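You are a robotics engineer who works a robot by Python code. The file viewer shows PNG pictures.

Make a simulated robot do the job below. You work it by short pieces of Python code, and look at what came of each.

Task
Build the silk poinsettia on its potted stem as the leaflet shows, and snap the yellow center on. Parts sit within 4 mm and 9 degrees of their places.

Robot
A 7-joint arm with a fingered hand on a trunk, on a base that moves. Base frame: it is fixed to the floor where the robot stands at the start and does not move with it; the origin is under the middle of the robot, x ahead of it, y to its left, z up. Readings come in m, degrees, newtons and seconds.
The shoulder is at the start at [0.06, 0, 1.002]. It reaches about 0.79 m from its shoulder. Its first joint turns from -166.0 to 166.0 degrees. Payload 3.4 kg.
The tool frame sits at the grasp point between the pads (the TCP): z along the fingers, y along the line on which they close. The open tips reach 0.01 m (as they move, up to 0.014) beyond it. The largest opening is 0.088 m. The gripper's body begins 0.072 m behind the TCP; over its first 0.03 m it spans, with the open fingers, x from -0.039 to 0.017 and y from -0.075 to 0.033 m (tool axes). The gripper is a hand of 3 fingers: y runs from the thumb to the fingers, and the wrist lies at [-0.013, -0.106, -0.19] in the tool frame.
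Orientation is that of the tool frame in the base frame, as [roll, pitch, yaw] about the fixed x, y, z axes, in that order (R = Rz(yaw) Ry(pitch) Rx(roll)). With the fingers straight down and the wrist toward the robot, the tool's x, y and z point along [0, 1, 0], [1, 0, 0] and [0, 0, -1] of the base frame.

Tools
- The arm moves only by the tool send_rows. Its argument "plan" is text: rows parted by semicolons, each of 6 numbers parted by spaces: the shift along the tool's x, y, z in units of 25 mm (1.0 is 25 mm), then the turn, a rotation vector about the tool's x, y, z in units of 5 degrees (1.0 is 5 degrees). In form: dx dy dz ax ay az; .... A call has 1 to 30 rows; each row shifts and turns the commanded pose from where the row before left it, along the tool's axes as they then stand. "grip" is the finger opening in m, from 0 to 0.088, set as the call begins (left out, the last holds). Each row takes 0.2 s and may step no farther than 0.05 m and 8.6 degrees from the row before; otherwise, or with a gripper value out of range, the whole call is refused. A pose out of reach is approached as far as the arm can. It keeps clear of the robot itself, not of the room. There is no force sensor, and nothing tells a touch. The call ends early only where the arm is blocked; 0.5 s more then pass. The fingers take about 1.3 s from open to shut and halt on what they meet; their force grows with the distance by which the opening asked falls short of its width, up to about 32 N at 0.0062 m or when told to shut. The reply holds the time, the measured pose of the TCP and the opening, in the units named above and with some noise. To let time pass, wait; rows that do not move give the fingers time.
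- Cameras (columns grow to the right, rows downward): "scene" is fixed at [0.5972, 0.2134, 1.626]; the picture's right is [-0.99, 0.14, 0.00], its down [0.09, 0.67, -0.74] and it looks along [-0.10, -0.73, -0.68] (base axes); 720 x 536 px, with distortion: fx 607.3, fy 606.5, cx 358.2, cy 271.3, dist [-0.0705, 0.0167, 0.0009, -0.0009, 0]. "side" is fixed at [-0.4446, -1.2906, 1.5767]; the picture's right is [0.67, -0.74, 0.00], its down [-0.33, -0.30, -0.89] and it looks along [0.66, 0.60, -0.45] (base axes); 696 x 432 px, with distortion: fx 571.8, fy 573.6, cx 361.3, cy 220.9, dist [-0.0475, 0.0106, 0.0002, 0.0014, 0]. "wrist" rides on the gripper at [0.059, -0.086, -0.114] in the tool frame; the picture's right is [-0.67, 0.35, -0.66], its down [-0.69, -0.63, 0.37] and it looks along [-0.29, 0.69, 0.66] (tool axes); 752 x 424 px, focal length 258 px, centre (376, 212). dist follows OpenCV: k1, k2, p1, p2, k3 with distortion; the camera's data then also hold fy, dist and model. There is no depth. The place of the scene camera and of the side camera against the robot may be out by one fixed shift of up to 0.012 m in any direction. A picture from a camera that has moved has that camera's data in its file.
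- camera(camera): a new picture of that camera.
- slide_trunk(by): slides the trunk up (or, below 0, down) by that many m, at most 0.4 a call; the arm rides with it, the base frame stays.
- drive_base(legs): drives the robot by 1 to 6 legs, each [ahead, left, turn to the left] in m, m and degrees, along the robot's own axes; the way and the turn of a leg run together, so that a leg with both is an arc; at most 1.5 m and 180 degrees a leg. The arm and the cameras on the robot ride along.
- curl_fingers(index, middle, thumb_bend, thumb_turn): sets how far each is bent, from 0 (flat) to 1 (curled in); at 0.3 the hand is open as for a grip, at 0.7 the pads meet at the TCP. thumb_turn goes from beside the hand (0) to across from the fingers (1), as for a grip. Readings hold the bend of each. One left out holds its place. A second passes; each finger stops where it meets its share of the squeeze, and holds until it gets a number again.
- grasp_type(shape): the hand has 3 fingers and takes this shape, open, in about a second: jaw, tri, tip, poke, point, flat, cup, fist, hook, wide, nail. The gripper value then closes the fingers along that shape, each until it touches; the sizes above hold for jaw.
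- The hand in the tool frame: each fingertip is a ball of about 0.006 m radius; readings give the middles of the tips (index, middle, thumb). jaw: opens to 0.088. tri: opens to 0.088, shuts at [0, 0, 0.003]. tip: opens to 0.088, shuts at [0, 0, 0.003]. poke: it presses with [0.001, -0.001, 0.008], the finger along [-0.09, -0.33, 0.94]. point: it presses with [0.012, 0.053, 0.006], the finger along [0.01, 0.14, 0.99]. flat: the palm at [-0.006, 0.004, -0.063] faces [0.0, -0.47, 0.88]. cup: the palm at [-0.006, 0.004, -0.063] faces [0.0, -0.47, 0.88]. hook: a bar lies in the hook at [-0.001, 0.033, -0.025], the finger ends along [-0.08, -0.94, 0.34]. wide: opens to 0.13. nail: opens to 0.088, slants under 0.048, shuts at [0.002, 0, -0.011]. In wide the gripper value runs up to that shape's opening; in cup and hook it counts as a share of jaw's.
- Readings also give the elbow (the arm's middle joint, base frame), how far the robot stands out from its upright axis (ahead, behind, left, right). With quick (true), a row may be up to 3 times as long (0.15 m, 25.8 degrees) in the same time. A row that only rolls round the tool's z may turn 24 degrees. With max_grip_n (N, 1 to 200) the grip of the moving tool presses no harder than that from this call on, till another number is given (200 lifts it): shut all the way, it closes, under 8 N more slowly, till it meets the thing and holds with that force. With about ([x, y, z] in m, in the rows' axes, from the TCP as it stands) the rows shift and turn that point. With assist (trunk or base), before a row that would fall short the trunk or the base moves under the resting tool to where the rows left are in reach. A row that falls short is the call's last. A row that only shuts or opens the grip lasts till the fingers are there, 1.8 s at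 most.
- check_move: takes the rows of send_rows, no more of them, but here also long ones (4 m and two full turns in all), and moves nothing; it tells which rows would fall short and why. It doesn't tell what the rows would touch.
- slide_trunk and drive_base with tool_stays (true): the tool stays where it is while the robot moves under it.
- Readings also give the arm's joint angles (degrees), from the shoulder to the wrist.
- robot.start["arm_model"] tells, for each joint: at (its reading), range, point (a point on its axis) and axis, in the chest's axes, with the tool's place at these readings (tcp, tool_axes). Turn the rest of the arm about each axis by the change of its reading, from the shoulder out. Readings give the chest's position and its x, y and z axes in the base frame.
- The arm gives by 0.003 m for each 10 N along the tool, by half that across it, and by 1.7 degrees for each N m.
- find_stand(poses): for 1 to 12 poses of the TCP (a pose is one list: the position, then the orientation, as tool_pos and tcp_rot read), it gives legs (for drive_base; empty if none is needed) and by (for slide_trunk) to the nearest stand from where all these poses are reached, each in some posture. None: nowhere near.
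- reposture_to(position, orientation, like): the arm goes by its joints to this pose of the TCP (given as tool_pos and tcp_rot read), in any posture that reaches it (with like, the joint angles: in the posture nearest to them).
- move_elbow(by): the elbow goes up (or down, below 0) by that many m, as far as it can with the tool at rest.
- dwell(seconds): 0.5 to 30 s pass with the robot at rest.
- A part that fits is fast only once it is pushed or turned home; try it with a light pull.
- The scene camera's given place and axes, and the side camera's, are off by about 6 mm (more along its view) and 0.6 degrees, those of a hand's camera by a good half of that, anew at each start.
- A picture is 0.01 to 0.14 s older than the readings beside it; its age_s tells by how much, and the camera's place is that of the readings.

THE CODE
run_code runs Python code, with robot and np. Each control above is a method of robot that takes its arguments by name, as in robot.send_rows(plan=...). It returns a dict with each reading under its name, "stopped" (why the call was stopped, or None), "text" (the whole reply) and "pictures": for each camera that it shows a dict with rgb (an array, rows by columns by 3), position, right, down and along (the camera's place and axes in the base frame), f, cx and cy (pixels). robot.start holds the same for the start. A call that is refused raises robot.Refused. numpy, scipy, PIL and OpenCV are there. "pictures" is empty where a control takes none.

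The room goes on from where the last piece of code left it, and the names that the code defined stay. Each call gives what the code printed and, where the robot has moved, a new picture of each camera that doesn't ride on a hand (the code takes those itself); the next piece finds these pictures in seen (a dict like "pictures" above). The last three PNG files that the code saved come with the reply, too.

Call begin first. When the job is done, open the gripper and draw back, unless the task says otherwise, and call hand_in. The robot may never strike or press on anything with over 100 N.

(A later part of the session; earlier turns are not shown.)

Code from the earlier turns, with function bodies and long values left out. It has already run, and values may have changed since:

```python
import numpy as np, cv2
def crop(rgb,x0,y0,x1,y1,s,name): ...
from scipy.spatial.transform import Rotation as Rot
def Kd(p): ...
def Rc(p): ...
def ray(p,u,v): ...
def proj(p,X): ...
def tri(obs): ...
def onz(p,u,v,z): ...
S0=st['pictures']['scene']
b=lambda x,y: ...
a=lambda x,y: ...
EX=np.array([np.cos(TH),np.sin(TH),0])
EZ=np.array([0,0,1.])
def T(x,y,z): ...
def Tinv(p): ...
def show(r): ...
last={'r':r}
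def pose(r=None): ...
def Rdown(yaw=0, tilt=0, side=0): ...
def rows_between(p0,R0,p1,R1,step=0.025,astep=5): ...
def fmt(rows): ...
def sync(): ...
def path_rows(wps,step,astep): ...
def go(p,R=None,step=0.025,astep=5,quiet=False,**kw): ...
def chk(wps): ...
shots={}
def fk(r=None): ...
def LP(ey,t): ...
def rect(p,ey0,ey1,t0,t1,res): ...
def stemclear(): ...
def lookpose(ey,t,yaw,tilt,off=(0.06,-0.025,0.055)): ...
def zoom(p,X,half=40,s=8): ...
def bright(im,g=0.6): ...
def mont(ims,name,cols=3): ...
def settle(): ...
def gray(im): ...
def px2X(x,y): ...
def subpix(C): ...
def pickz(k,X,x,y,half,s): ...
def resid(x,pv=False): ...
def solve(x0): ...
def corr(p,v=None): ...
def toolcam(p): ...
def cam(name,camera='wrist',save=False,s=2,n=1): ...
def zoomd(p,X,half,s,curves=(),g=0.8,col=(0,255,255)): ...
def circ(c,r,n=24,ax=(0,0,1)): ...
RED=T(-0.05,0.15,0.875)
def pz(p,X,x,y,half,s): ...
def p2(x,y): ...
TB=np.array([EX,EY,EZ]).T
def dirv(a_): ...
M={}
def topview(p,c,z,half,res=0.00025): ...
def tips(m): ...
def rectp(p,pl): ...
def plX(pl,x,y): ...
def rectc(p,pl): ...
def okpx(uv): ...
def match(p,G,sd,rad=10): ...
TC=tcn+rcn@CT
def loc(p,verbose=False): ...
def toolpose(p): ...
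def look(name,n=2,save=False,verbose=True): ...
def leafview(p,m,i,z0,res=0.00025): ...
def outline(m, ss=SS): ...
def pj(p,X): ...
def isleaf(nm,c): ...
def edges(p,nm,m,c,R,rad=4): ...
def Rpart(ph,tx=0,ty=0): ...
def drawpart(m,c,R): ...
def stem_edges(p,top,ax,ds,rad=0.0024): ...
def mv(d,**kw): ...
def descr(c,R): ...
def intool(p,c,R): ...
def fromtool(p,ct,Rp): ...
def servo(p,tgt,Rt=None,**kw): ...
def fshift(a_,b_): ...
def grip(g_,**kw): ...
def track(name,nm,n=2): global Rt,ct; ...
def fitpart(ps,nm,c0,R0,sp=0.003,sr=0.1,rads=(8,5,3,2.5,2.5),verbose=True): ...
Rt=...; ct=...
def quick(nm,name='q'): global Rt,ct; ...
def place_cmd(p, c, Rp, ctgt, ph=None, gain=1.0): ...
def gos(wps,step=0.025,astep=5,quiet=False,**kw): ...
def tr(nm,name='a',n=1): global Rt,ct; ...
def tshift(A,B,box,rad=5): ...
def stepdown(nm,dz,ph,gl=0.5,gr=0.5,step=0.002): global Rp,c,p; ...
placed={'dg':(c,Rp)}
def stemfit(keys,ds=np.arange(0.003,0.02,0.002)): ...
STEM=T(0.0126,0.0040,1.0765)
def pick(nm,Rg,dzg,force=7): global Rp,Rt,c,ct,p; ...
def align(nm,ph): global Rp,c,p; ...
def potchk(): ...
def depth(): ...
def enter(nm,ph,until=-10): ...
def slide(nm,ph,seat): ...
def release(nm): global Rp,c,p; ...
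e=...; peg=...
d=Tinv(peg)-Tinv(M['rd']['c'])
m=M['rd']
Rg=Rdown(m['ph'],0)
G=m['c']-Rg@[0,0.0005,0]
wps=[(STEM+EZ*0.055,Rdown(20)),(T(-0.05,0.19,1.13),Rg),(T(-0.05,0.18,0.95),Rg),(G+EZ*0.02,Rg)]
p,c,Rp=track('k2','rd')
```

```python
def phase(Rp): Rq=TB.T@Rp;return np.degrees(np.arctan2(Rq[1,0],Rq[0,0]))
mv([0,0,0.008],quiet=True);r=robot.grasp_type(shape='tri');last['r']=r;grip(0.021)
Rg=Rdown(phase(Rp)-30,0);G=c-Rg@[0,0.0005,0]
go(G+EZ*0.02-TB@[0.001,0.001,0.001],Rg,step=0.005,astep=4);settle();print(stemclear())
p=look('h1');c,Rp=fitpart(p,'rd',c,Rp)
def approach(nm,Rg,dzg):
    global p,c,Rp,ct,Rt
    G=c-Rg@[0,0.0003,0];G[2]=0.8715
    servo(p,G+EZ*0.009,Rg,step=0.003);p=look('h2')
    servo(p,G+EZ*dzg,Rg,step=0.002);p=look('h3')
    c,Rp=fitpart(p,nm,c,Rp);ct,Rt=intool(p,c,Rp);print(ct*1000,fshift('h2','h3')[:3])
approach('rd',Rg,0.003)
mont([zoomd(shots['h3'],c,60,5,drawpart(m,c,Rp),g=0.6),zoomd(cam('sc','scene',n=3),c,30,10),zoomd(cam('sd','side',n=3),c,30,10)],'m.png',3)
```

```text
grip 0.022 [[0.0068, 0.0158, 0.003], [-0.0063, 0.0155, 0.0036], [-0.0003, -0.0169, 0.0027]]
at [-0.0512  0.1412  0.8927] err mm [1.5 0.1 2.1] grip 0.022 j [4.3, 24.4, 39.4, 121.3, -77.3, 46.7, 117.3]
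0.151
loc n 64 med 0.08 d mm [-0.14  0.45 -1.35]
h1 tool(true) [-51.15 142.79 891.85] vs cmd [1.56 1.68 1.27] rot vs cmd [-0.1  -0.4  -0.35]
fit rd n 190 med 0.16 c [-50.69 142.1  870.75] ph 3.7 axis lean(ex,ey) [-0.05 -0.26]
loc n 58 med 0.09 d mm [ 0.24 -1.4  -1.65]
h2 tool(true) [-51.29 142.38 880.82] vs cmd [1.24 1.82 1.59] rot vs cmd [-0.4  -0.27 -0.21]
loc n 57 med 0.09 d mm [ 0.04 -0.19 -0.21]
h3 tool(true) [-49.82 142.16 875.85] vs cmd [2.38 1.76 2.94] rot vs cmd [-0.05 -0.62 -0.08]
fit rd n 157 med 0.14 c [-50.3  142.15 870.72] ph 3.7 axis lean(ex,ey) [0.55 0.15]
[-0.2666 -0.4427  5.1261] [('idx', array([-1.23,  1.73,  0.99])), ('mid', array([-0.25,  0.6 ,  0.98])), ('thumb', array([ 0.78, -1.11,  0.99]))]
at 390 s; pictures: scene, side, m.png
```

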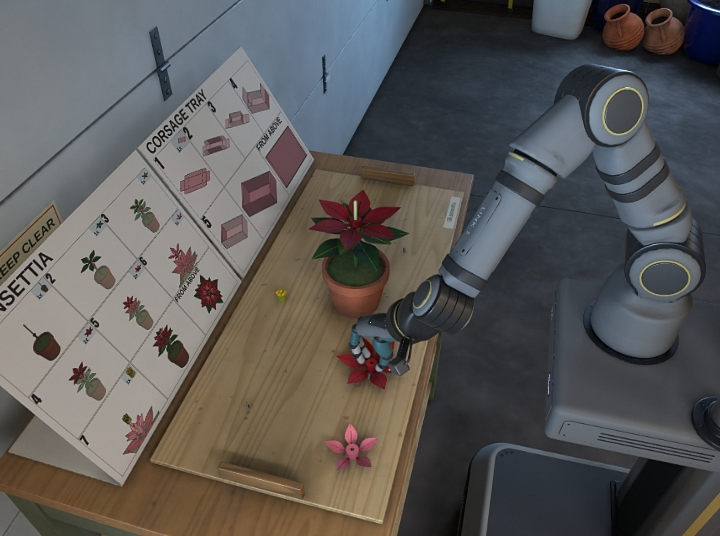

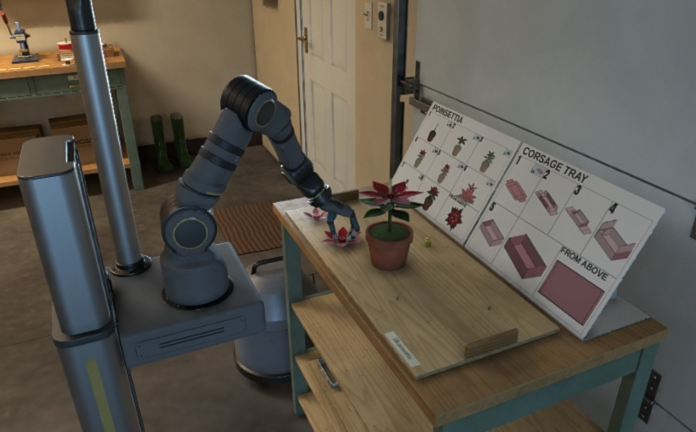

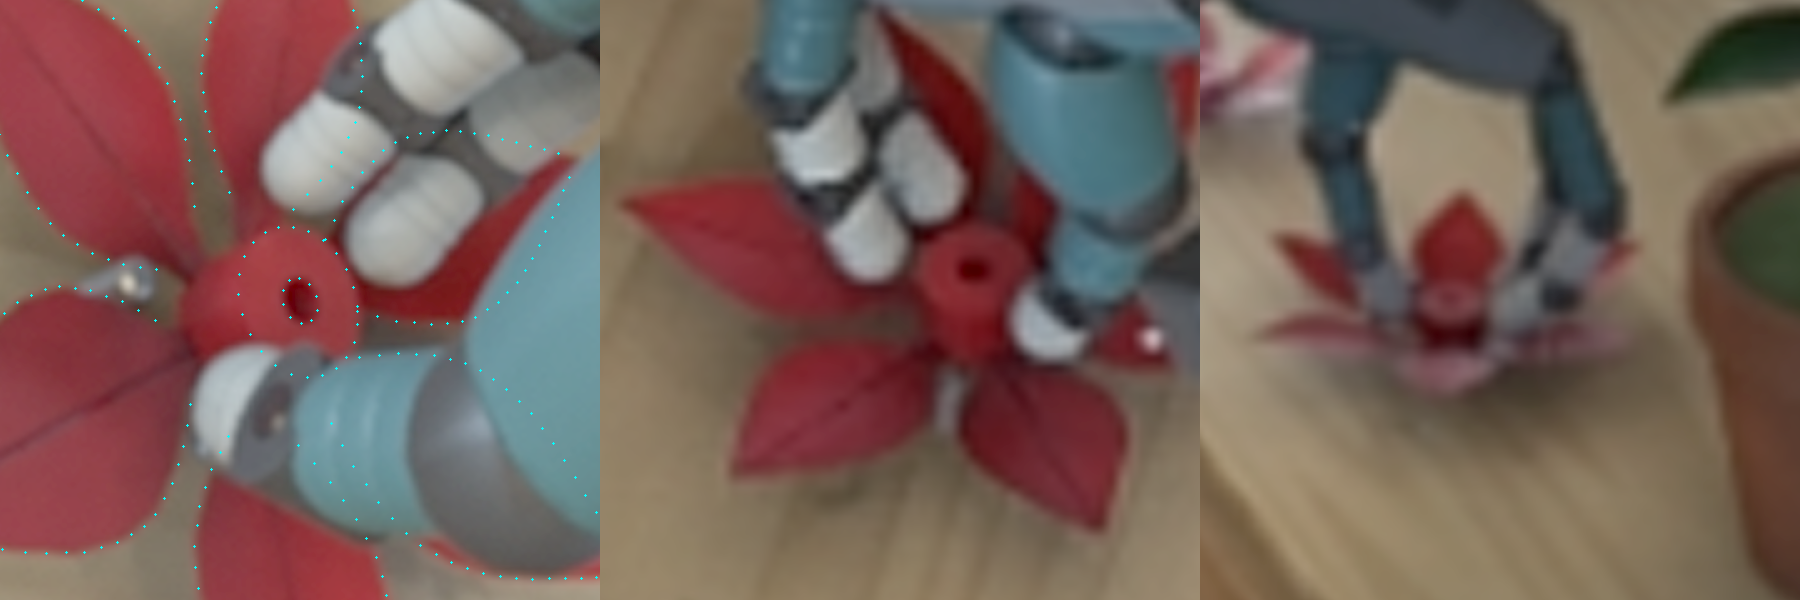

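```python
r=grip(0.016,max_grip_n=7);p,c,Rp=track('h4','rd')
mv([0,0,-0.0015],quiet=True);settle();p,c,Rp=track('h4','rd')
grip(0.0,max_grip_n=7);settle();p,c,Rp=track('h5','rd')
mont([zoomd(shots['h5'],c,60,5,drawpart(m,c,Rp),g=0.6),zoomd(cam('sc','scene',n=3),c,30,10),zoomd(cam('sd','side',n=3),c,30,10)],'m.png',3)
mv([0,0,0.005],step=0.001,quiet=True);settle();p,c,Rp=track('k1','rd')
for i in range(8):
    settle();quick('rd')
```

```text
grip 0.0162 [[0.0071, 0.0126, 0.0024], [-0.0067, 0.0125, 0.0031], [0.0004, -0.0123, 0.0024]]
loc n 59 med 0.08 d mm [ 0.32 -0.65 -0.53]
h4 tool(true) [-49.59 142.06 874.23] vs cmd [2.61 1.65 1.32] rot vs cmd [-0.12 -0.49 -0.08]
fit rd n 155 med 0.15 c [-47.93 141.75 870.79] ph 11.2 axis lean(ex,ey) [-0.74  0.11]
  in tool [0.44 1.62 3.45] axis [ 0.12 -0.64] grip 0.0162
loc n 60 med 0.08 d mm [ 0.36 -0.53 -0.07]
h4 tool(true) [-49.28 143.   874.58] vs cmd [2.92 2.59 3.17] rot vs cmd [-0.05 -0.49 -0.08]
fit rd n 151 med 0.15 c [-47.82 142.13 871.13] ph 11.9 axis lean(ex,ey) [-0.89  0.78]
  in tool [-0.16  1.69  3.44] axis [ 0.72 -1.1 ] grip 0.0149
grip 0.0143 [[0.0075, 0.0124, 0.0021], [-0.0075, 0.0134, 0.0029], [0.0003, -0.0116, 0.0018]]
loc n 59 med 0.1 d mm [ 0.29 -0.17 -0.86]
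h5 tool(true) [-48.8  142.69 873.73] vs cmd [3.41 2.28 2.31] rot vs cmd [-0.08 -0.6  -0.08]
fit rd n 151 med 0.15 c [-47.29 141.87 870.41] ph 11.8 axis lean(ex,ey) [-0.26 -0.07]
  in tool [-0.1   1.7   3.32] axis [ 0.25 -0.05] grip 0.0143
loc n 55 med 0.08 d mm [ 0.5  -0.05 -0.23]
k1 tool(true) [-50.23 142.3  878.56] vs cmd [1.98 1.9  2.15] rot vs cmd [-0.12 -0.42 -0.07]
fit rd n 165 med 0.15 c [-50.45 142.43 873.05] ph 9.7 axis lean(ex,ey) [-11.7   6. ]
  in tool [-0.02 -0.26  5.51] axis [  0.55 -13.13] grip 0.0125
397.5 in tool [-0.23 -0.35  5.58] axis [  0.09 -13.53] yaw 35.51 grip 0.012 [0.66, 0.66, 0.65, 1.0]
398.0 in tool [-0.21 -0.46  5.77] axis [ -0.25 -14.12] yaw 35.15 grip 0.0094 [0.67, 0.67, 0.67, 1.0]
398.5 in tool [-0.06 -0.67  5.85] axis [ -0.2  -14.04] yaw 35.33 grip 0.0089 [0.67, 0.67, 0.67, 1.0]
399.0 in tool [-0.06 -0.69  5.83] axis [ -0.24 -14.06] yaw 35.34 grip 0.0089 [0.67, 0.67, 0.67, 1.0]
399.5 in tool [-0.04 -0.69  5.84] axis [ -0.27 -14.07] yaw 35.35 grip 0.0089 [0.67, 0.67, 0.67, 1.0]
400.0 in tool [-0.04 -0.7   5.84] axis [ -0.25 -14.06] yaw 35.34 grip 0.0089 [0.67, 0.67, 0.67, 1.0]
400.5 in tool [-0.03 -0.71  5.81] axis [ -0.31 -14.08] yaw 35.36 grip 0.0089 [0.67, 0.67, 0.67, 1.0]
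401.1 in tool [-0.16 -0.7   5.87] axis [ -0.26 -14.18] yaw 35.3 grip 0.0079 [0.67, 0.67, 0.67, 1.0]
at 401 s; pictures: scene, side, m.png
```

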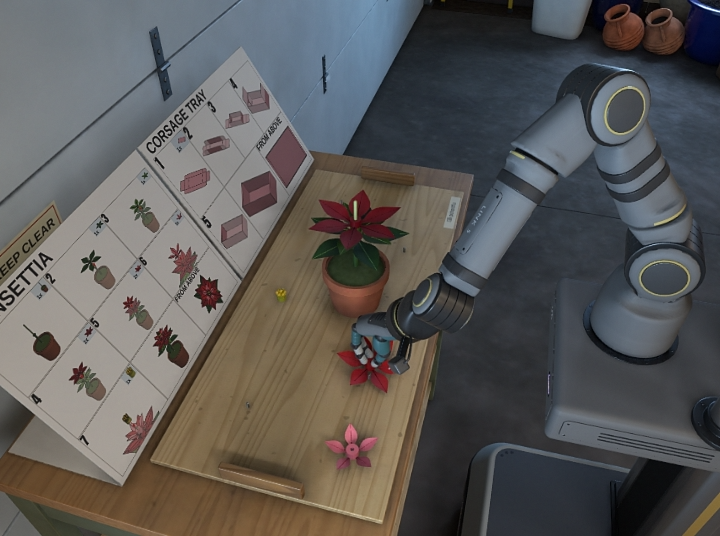

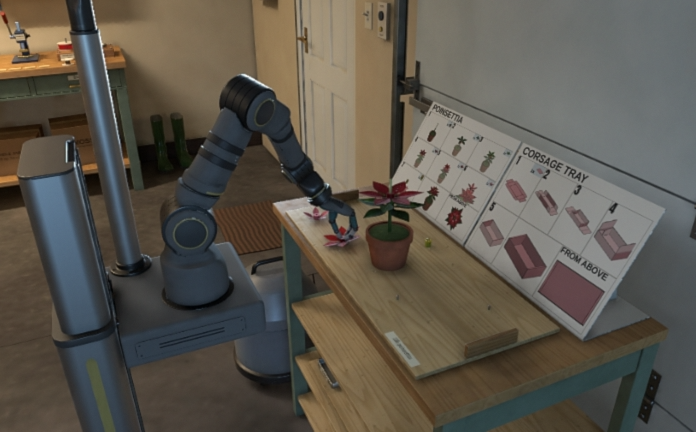

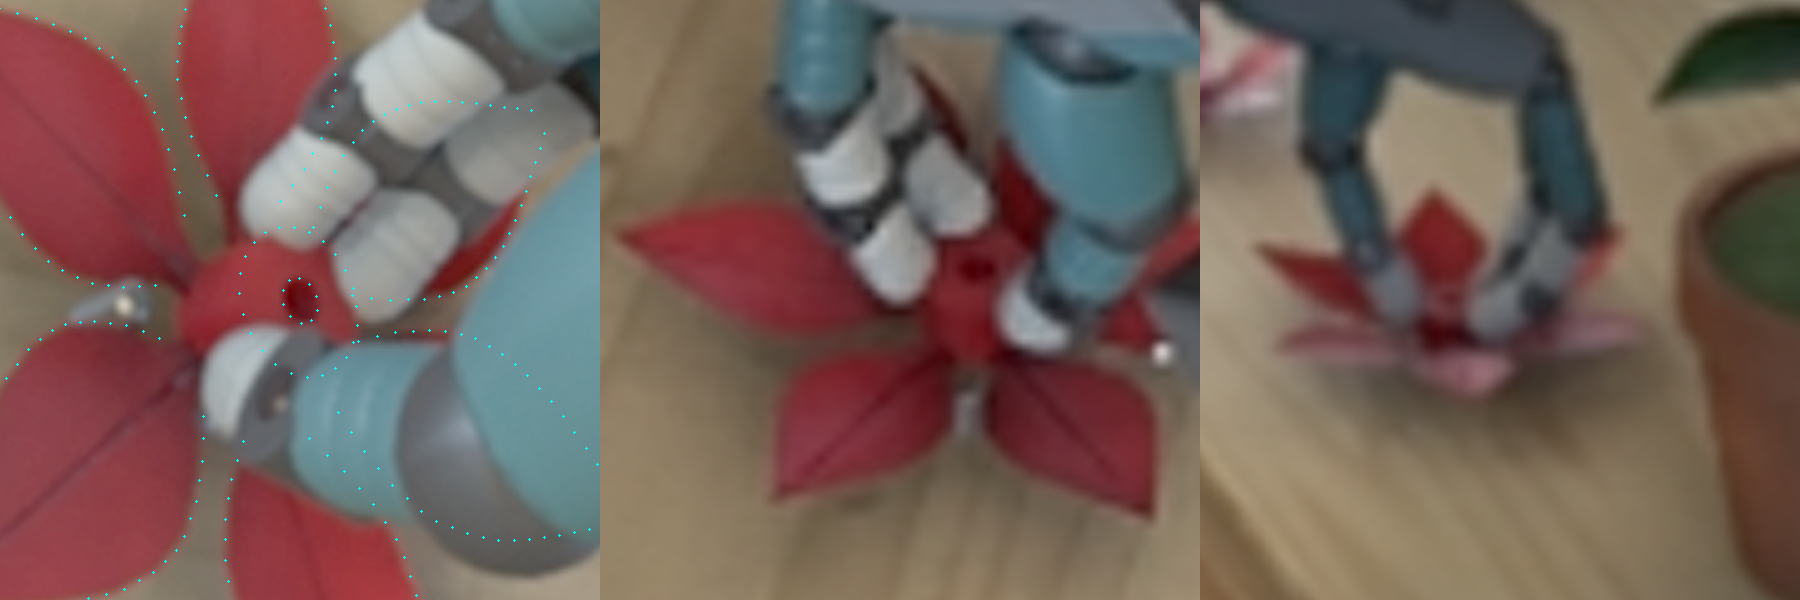

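```python
mv([0,0,-0.0015],step=0.001,quiet=True);grip(0.026);mv([0,0,0.02],step=0.004,quiet=True);settle()
p=look('h1');c,Rp=fitpart(p,'rd',T(-0.0495,0.142,0.8712),Rpart(10));M['rd']['c']=c;M['rd']['ph']=phase(Rp)
d=Tinv(peg)-Tinv(c);print('peg',d*1000,np.degrees(np.arctan2(d[1],d[0])))
go(T(-0.07,0.20,0.96),None,step=0.012)
# pose facing the scene camera
camp=np.array(S0['position']);print(Tinv(camp),TB.T@S0['along'])
tgt=T(-0.16,0.42,1.30);v=camp-tgt;print(np.linalg.norm(v),proj(S0,tgt))
xt=v/np.linalg.norm(v);yt=EX-xt*(EX@xt);yt/=np.linalg.norm(yt);Rv=np.array([xt,yt,np.cross(xt,yt)]).T
Rv=Rv@Rot.from_rotvec([np.radians(-45),0,0]).as_matrix();print(TB.T@Rv)
chk([(T(-0.12,0.28,1.15),Rdown(0)),(tgt,Rv)])
```

```text
grip 0.0238 [[0.0074, 0.0183, 0.0037], [-0.0077, 0.0194, 0.0025], [0.0001, -0.019, 0.0029]]
loc n 64 med 0.08 d mm [ 0.15  0.35 -0.93]
h1 tool(true) [-50.33 142.48 895.23] vs cmd [1.88 2.07 0.32] rot vs cmd [-0.11 -0.53 -0.1 ]
fit rd n 178 med 0.14 c [-47.54 141.36 870.45] ph 10.5 axis lean(ex,ey) [-0.16 -0.16]
peg [-5.2144 22.317  -1.4597] 103.15121545592119
at [-0.0692  0.2007  0.9608] err mm [0.8 0.7 0.8] grip 0.0256 j [1.7, 19.4, 47.7, 113.4, -62.5, 57.1, 107.4]
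[-0.1987  0.7289  1.626 ] [ 0.1912 -0.7125 -0.6751]
0.45075795119107487 [[416.0581 315.0961]]
[[-0.0859  0.7045  0.7045]
 [ 0.6853 -0.4715  0.555 ]
 [ 0.7232  0.5304 -0.4423]]
every row is in reach
fingertips at the last pose, as now bent (base frame): [[0.526, -0.092, 1.315], [0.523, -0.102, 1.304], [0.507, -0.069, 1.289]]
at 408 s; pictures: scene, side
```

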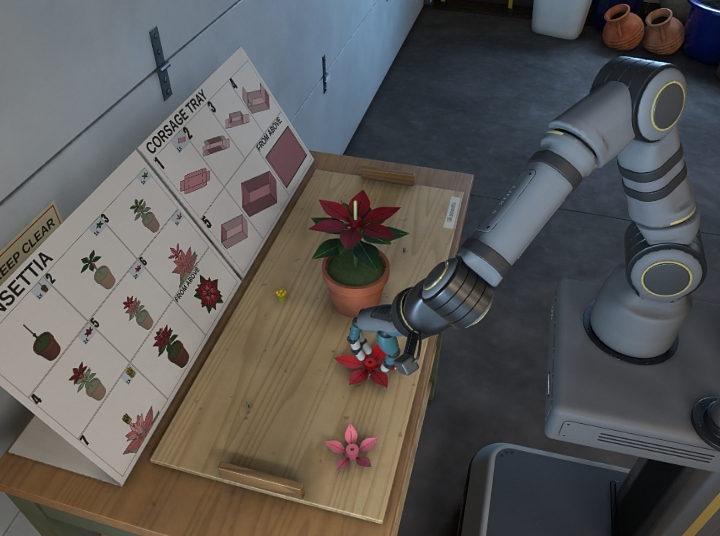

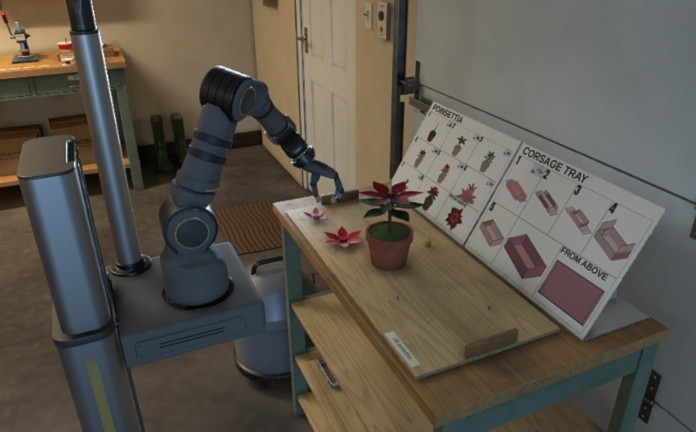

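```python
tgt=T(-0.16,0.49,1.375)
chk([(T(-0.12,0.28,1.15),Rdown(0)),(tgt,Rv)])
go(T(-0.12,0.28,1.15),Rdown(0));go(tgt,Rv);settle()
def sideview(p,half=0.035,res=0.000125):
    t,R=pose();a_=np.arange(-half,half,res);Z,Y=np.meshgrid(a_-0.01,a_,indexing='ij')
    X=t+Y[...,None]*R[:,1]+Z[...,None]*R[:,2]+R[:,0]*0.003-TB@[0.012,0.004,-0.005]
    uv=proj(p,X.reshape(-1,3)).reshape(*Y.shape,2).astype(np.float32)
    return bright(cv2.remap(p['rgb'],uv[...,0],uv[...,1],cv2.INTER_CUBIC),0.7)
ims=[];wi=[]
for sh,g_ in(('tri',0.014),('tip',0.014),('nail',0.03),('nail',0.02),('nail',0.014),('nail',0.008)):
    if last['r']['shape']!=sh: last['r']=robot.grasp_type(shape=sh)
    grip(g_,max_grip_n=200);ims.append(sideview(cam('x','scene',n=3)));q=cam('y');wi.append(zoomd(toolcam(q),[0,0,-0.005],56,5,[circ(t,0.006,24,t-TC) for t in q['tips']]))
mont(ims,'m.png',3);mont(wi,'m2.png',3)
```

```text
every row is in reach
fingertips at the last pose, as now bent (base frame): [[0.553, -0.028, 1.39], [0.551, -0.038, 1.379], [0.534, -0.005, 1.364]]
at [-0.1198  0.2818  1.1525] err mm [0.2 1.8 2.5] grip 0.0256 j [4.5, 1.4, 56.8, 92.9, -33.2, 65.6, 60.9]
at [-0.1604  0.4938  1.3753] err mm [-0.4  3.8  0.3] grip 0.0256 j [-53.5, 33.4, 52.4, 49.1, -113.7, 84.6, 118.7]
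grip 0.0134 [[0.0081, 0.0139, 0.0025], [-0.0088, 0.0132, 0.0048], [0.0001, -0.0144, 0.0036]]
grip 0.013 [[0.0005, 0.0121, 0.0023], [-0.0084, -0.0028, -0.0392], [0.0, -0.0135, 0.0025]]
grip 0.0305 [[0.001, 0.0208, -0.0117], [-0.0084, -0.0032, -0.0406], [0.0012, -0.0209, -0.0115]]
grip 0.0195 [[0.0016, 0.0154, -0.0102], [-0.0084, -0.0032, -0.0406], [0.002, -0.0154, -0.012]]
grip 0.0123 [[0.0027, 0.013, -0.0103], [-0.0084, -0.0032, -0.0406], [0.002, -0.0133, -0.012]]
grip 0.0078 [[0.0022, 0.0096, -0.0106], [-0.0067, -0.0032, -0.0394], [0.002, -0.0115, -0.0109]]
at 430 s; pictures: scene, side, m.png, m2.png
```

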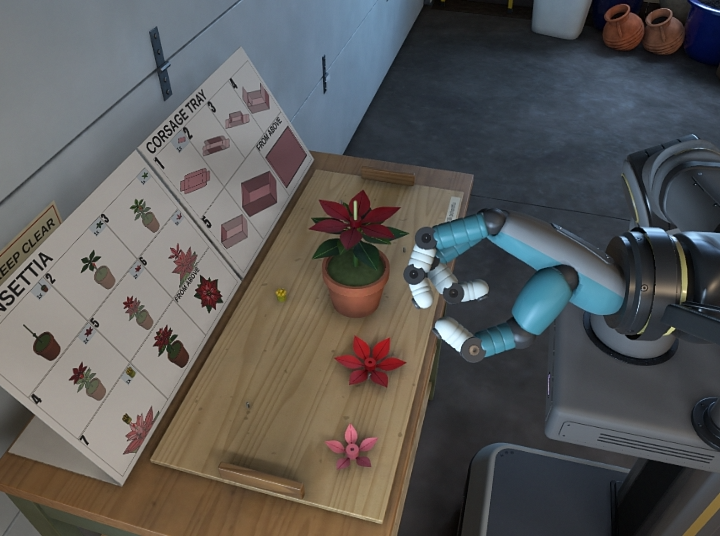

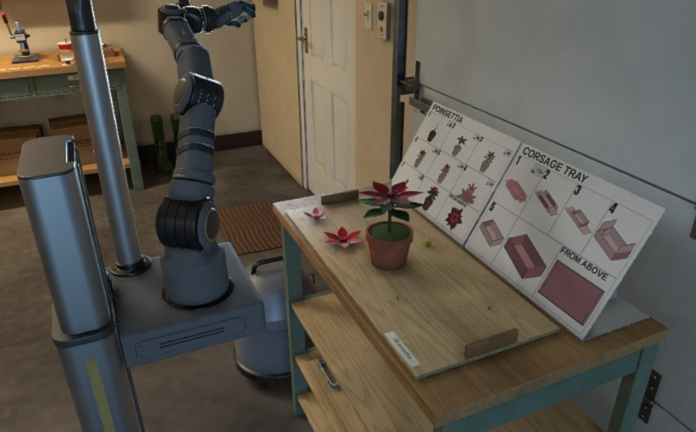

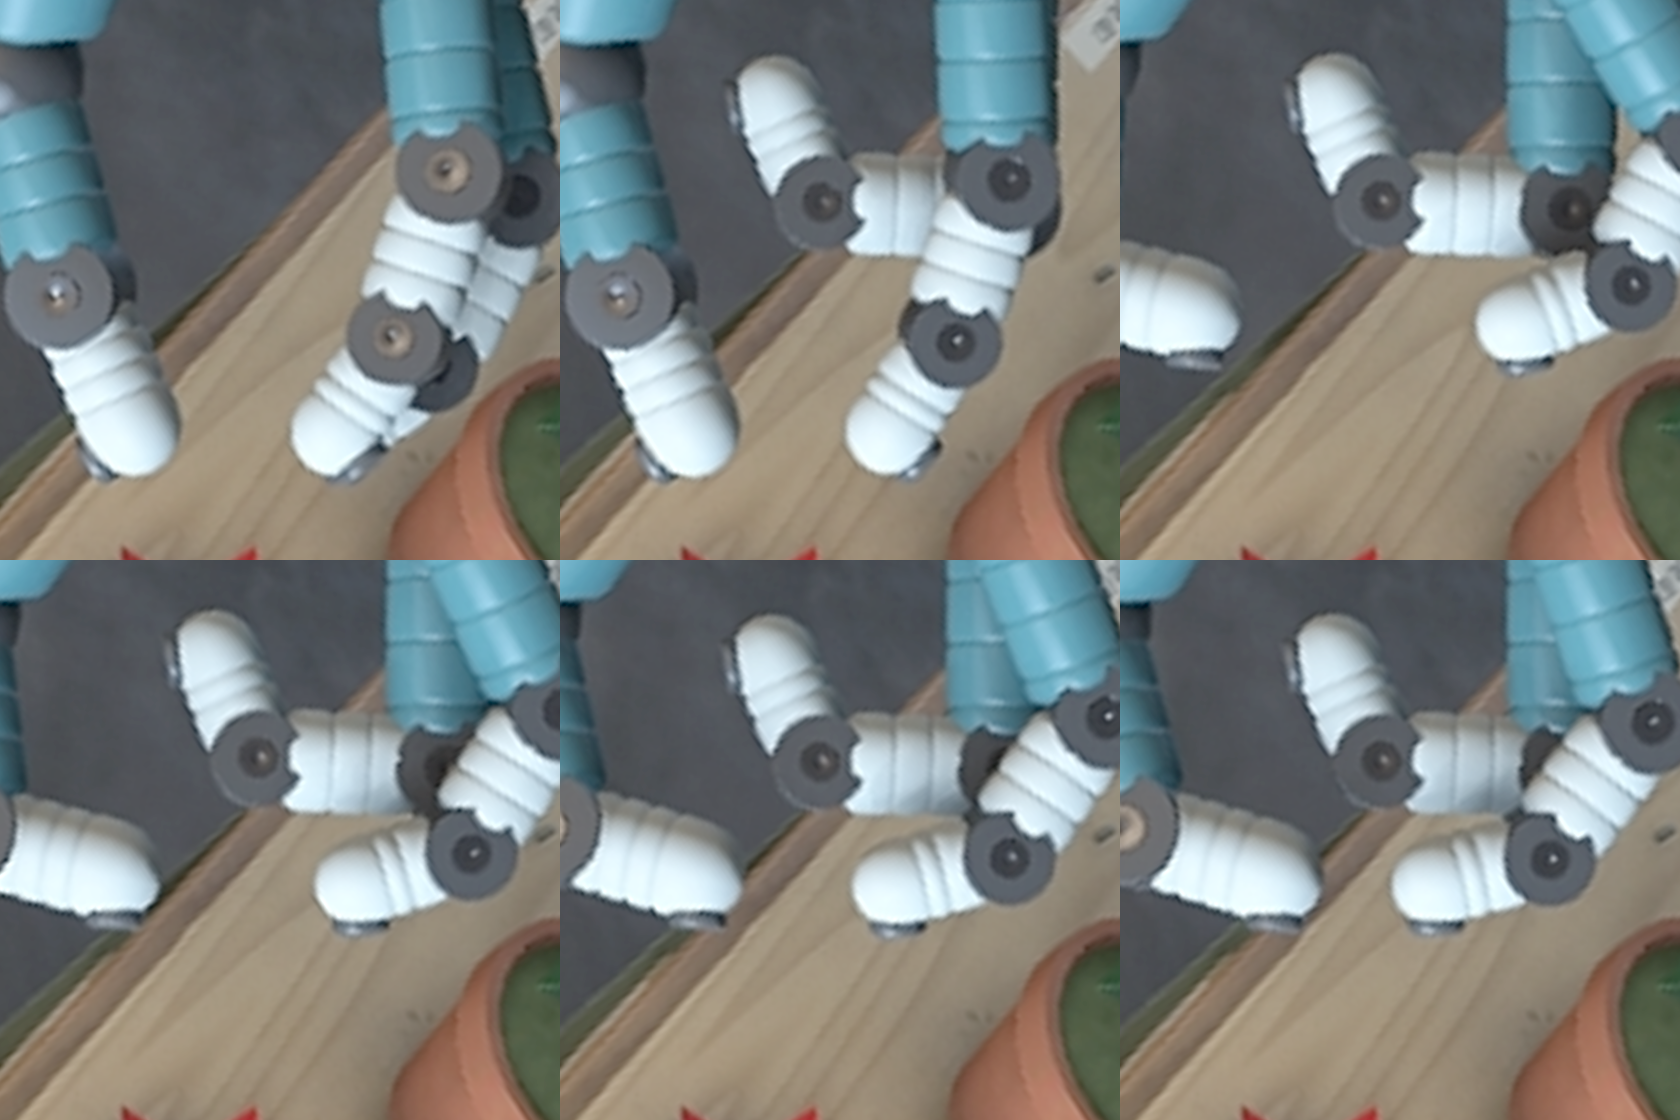

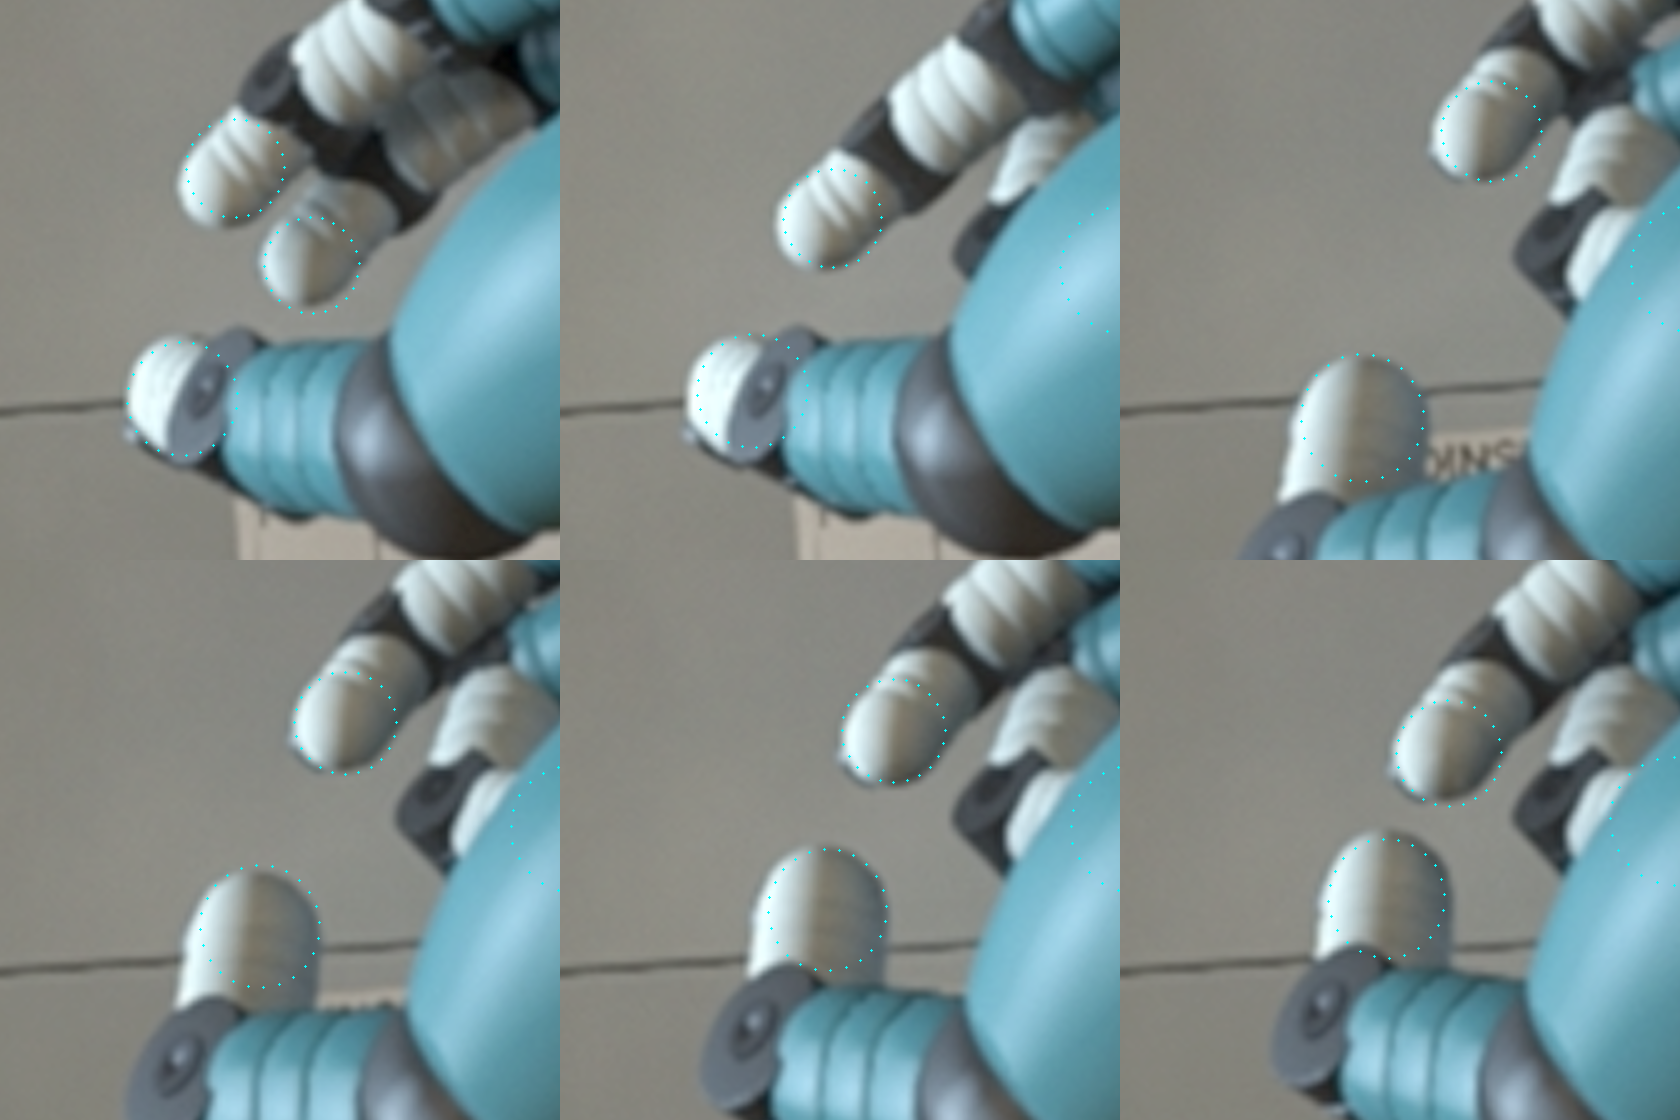

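```python
ims=[]
last['r']=robot.grasp_type(shape='tri')
for g_ in(0.08,0.068,0.045,0.03):
    grip(g_);ims.append(sideview(cam('x','scene',n=3),0.06,0.00015)[250:650])
mont(ims,'m.png',2)
```

```text
grip 0.0799 [[0.0068, 0.0452, 0.0043], [-0.0082, 0.0461, 0.0028], [-0.0004, -0.0453, 0.0033]]
grip 0.0685 [[0.0085, 0.0401, 0.0035], [-0.0061, 0.0402, 0.002], [0.0006, -0.0407, 0.0036]]
grip 0.0435 [[0.008, 0.0277, 0.003], [-0.007, 0.028, 0.0029], [0.0005, -0.0294, 0.0023]]
grip 0.0297 [[0.007, 0.0212, 0.0046], [-0.0063, 0.0213, 0.0028], [-0.0004, -0.0205, 0.0021]]
at 438 s; pictures: scene, side, m.png
```

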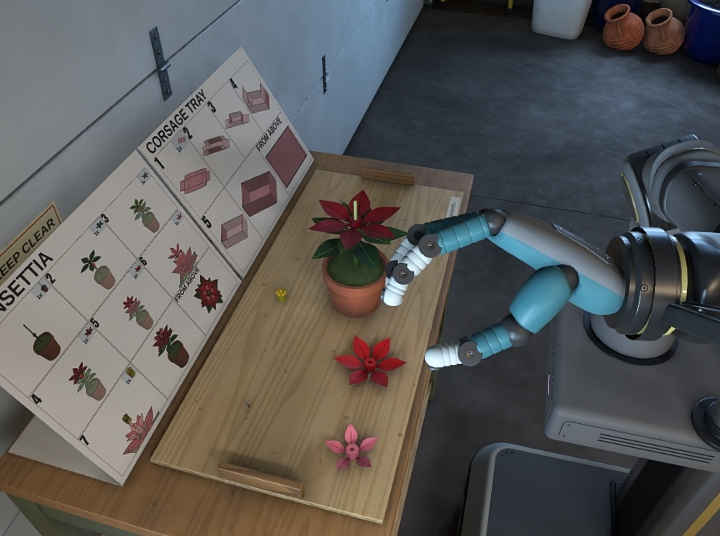

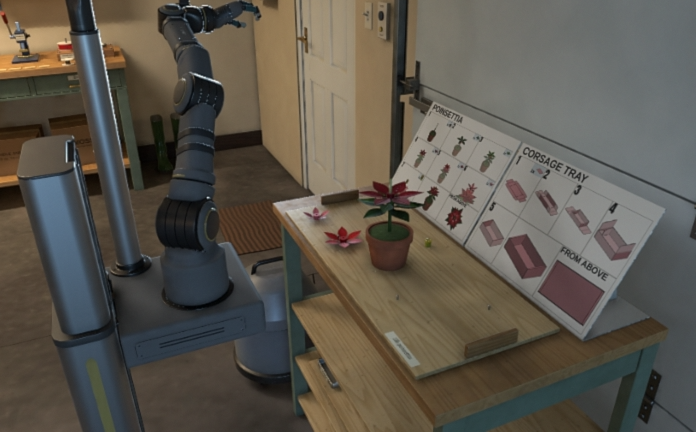

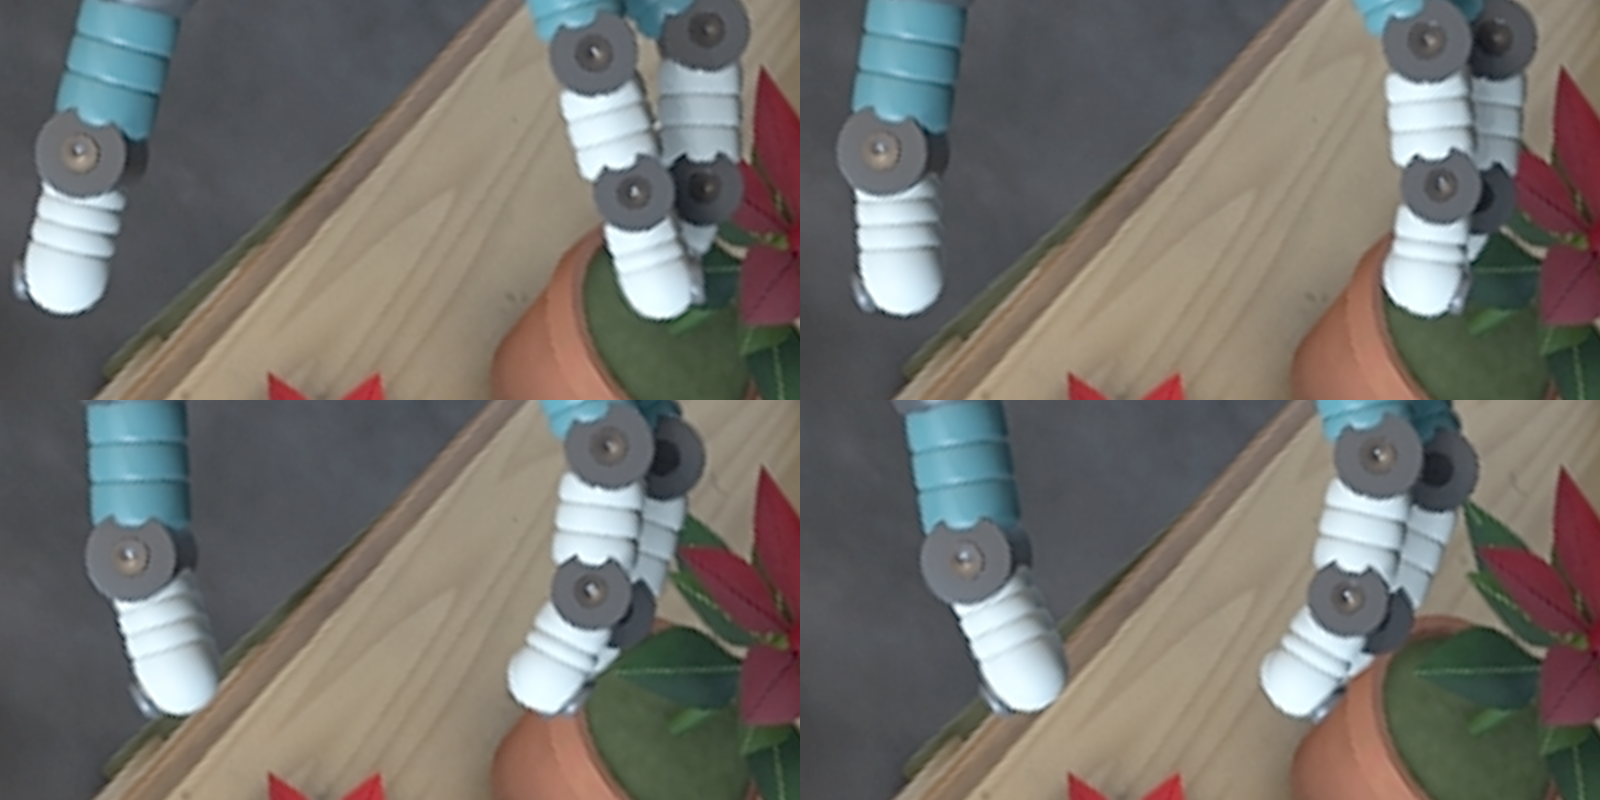

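```python
m=M['rd'];c,Rp=m['c'].copy(),Rpart(m['ph']);c[2]=0.8715
Rg=Rdown(m['ph']-30,0);G=c+Rg@[0,0.0035,0]
go(T(-0.12,0.28,1.15),Rdown(0),grip=0.082)
go(T(-0.05,0.19,0.96),Rg);print(stemclear(),fk()[3:6])
go(G+EZ*0.03,Rg,step=0.012);settle();print(stemclear())
p=look('h1');c,Rp=fitpart(p,'rd',c,Rp)
Rg=Rdown(phase(Rp)-30,0);G=c+Rg@[0,0.0035,0];G[2]=0.8715
servo(p,G+EZ*0.016,Rg,step=0.004);p=look('h2')
servo(p,G+EZ*0.006,Rg,step=0.003);p=look('h2')
servo(p,G-EZ*0.0007,Rg,step=0.002);p=look('h3');c,Rp=fitpart(p,'rd',c,Rp);ct,Rt=intool(p,c,Rp);print(ct*1000,last['r']['fingertips'])
mont([zoomd(p,c,120,3,drawpart(m,c,Rp),g=0.6),zoomd(cam('sc','scene',n=3),c,45,8)],'m.png',2)
```

```text
at [-0.1193  0.282   1.1524] err mm [0.7 2.  2.4] grip 0.0797 j [9.8, 1.2, 62.1, 93.0, -33.1, 65.5, 60.8]
at [-0.0472  0.192   0.9636] err mm [2.8 2.  3.6] grip 0.0797 j [7.6, 20.0, 50.0, 113.1, -65.2, 52.4, 99.7]
0.196 [[-0.3296  0.0071  1.3041]
 [-0.2592  0.079   1.2739]
 [-0.1522  0.2154  1.1531]]
at [-0.0433  0.1421  0.9055] err mm [0.9 1.9 4. ] grip 0.0797 j [10.7, 23.2, 44.1, 121.7, -78.8, 43.2, 109.7]
0.146
loc n 83 med 0.07 d mm [ 0.77  0.35 -0.94]
h1 tool(true) [-43.33 142.28 903.76] vs cmd [0.92 2.08 2.26] rot vs cmd [-0.48 -0.28  0.04]
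fit rd n 192 med 0.15 c [-48.13 141.41 871.3 ] ph 10.6 axis lean(ex,ey) [-0.11 -0.22]
loc n 69 med 0.07 d mm [-0.33  0.25 -0.5 ]
h2 tool(true) [-43.62 139.38 886.03] vs cmd [2.12 1.21 0.8 ] rot vs cmd [-0.51 -0.45 -0.47]
loc n 67 med 0.08 d mm [ 1.59 -0.39 -0.65]
h2 tool(true) [-45.08 140.54 877.91] vs cmd [1.87 1.51 1.21] rot vs cmd [-0.1  -0.51 -0.5 ]
loc n 71 med 0.09 d mm [-0.45  0.44 -1.89]
h3 tool(true) [-45.19 140.06 870.91] vs cmd [1.51 1.32 1.32] rot vs cmd [-0.36 -0.27 -0.49]
fit rd n 169 med 0.16 c [-47.92 141.46 871.04] ph 10.6 axis lean(ex,ey) [-0.14 -0.15]
[ 0.4116 -3.0425 -0.1236] [[0.0071, 0.0469, 0.003], [-0.0071, 0.0469, 0.003], [0.0001, -0.0471, 0.0022]]
at 452 s; pictures: scene, side, m.png
```

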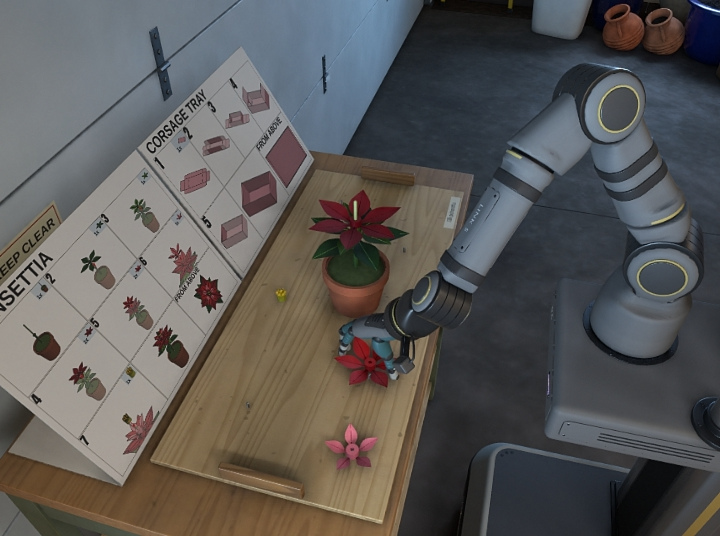

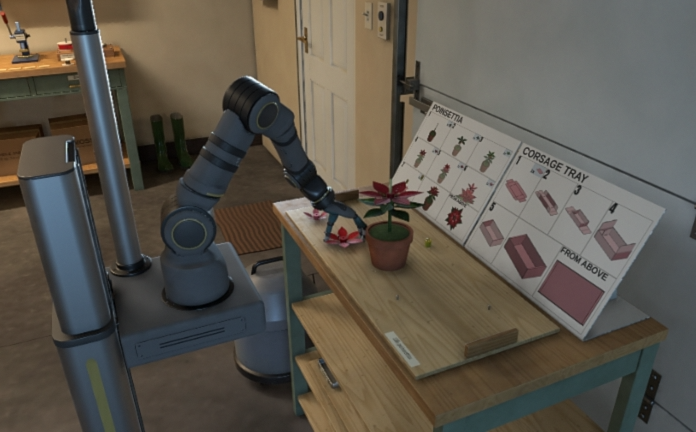

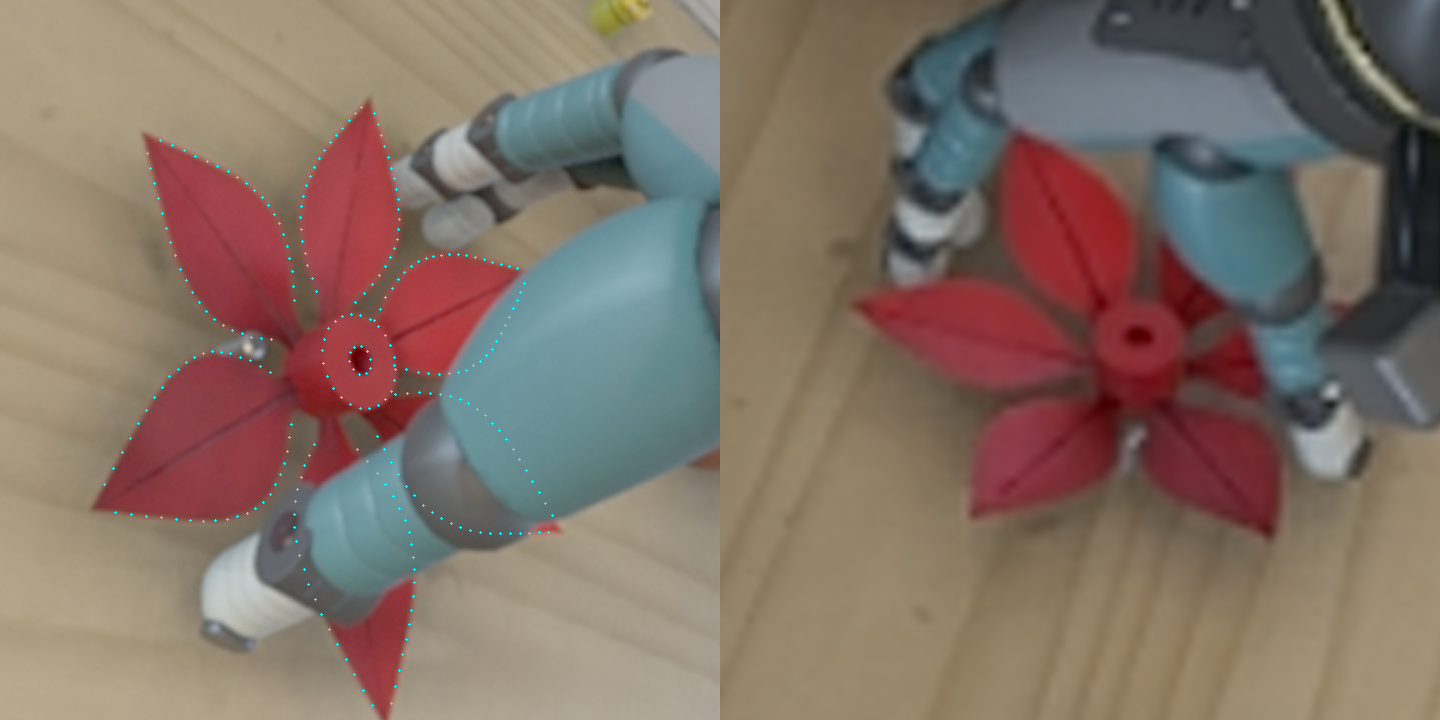

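```python
for g_ in(0.073,0.067,0.060):
    grip(g_,max_grip_n=3);p,c,Rp=track('h4','rd')
mont([zoomd(p,c,120,3,drawpart(m,c,Rp),g=0.6),zoomd(cam('sc','scene',n=3),c,45,8)],'m.png',2)
```

```text
grip 0.0747 [[0.0075, 0.0424, 0.0033], [-0.0068, 0.0432, 0.0027], [0.0002, -0.042, 0.0037]]
loc n 71 med 0.09 d mm [-0.46  0.34 -1.85]
h4 tool(true) [-45.18 139.88 870.72] vs cmd [1.52 1.14 1.13] rot vs cmd [-0.35 -0.26 -0.49]
fit rd n 168 med 0.16 c [-47.94 141.47 871.03] ph 10.6 axis lean(ex,ey) [-0.09 -0.27]
  in tool [ 0.58 -3.13 -0.31] axis [-0.59 -0.16] grip 0.0747
grip 0.0634 [[0.007, 0.0384, 0.0035], [-0.0069, 0.0378, 0.0029], [0.0003, -0.0383, 0.0032]]
loc n 70 med 0.08 d mm [-0.63  0.16 -1.55]
h4 tool(true) [-45.51 139.69 870.99] vs cmd [1.19 0.95 1.4 ] rot vs cmd [-0.34 -0.23 -0.44]
fit rd n 173 med 0.15 c [-47.24 141.86 873.7 ] ph 13.2 axis lean(ex,ey) [-1.76  7.96]
  in tool [ 1.46 -2.36 -2.71] axis [ 6.62 -4.49] grip 0.0634
grip 0.0589 [[0.0074, 0.0364, 0.003], [-0.0069, 0.0368, 0.0029], [0.0001, -0.0373, 0.0019]]
loc n 70 med 0.08 d mm [-0.63  0.16 -1.66]
h4 tool(true) [-45.4  139.73 870.9 ] vs cmd [1.3  0.99 1.31] rot vs cmd [-0.34 -0.24 -0.44]
fit rd n 174 med 0.16 c [-47.11 142.05 874.21] ph 13.7 axis lean(ex,ey) [-2.17  8.03]
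  in tool [ 1.6  -2.39 -3.32] axis [ 6.54 -4.89] grip 0.0589
at 456 s; pictures: scene, side, m.png
```

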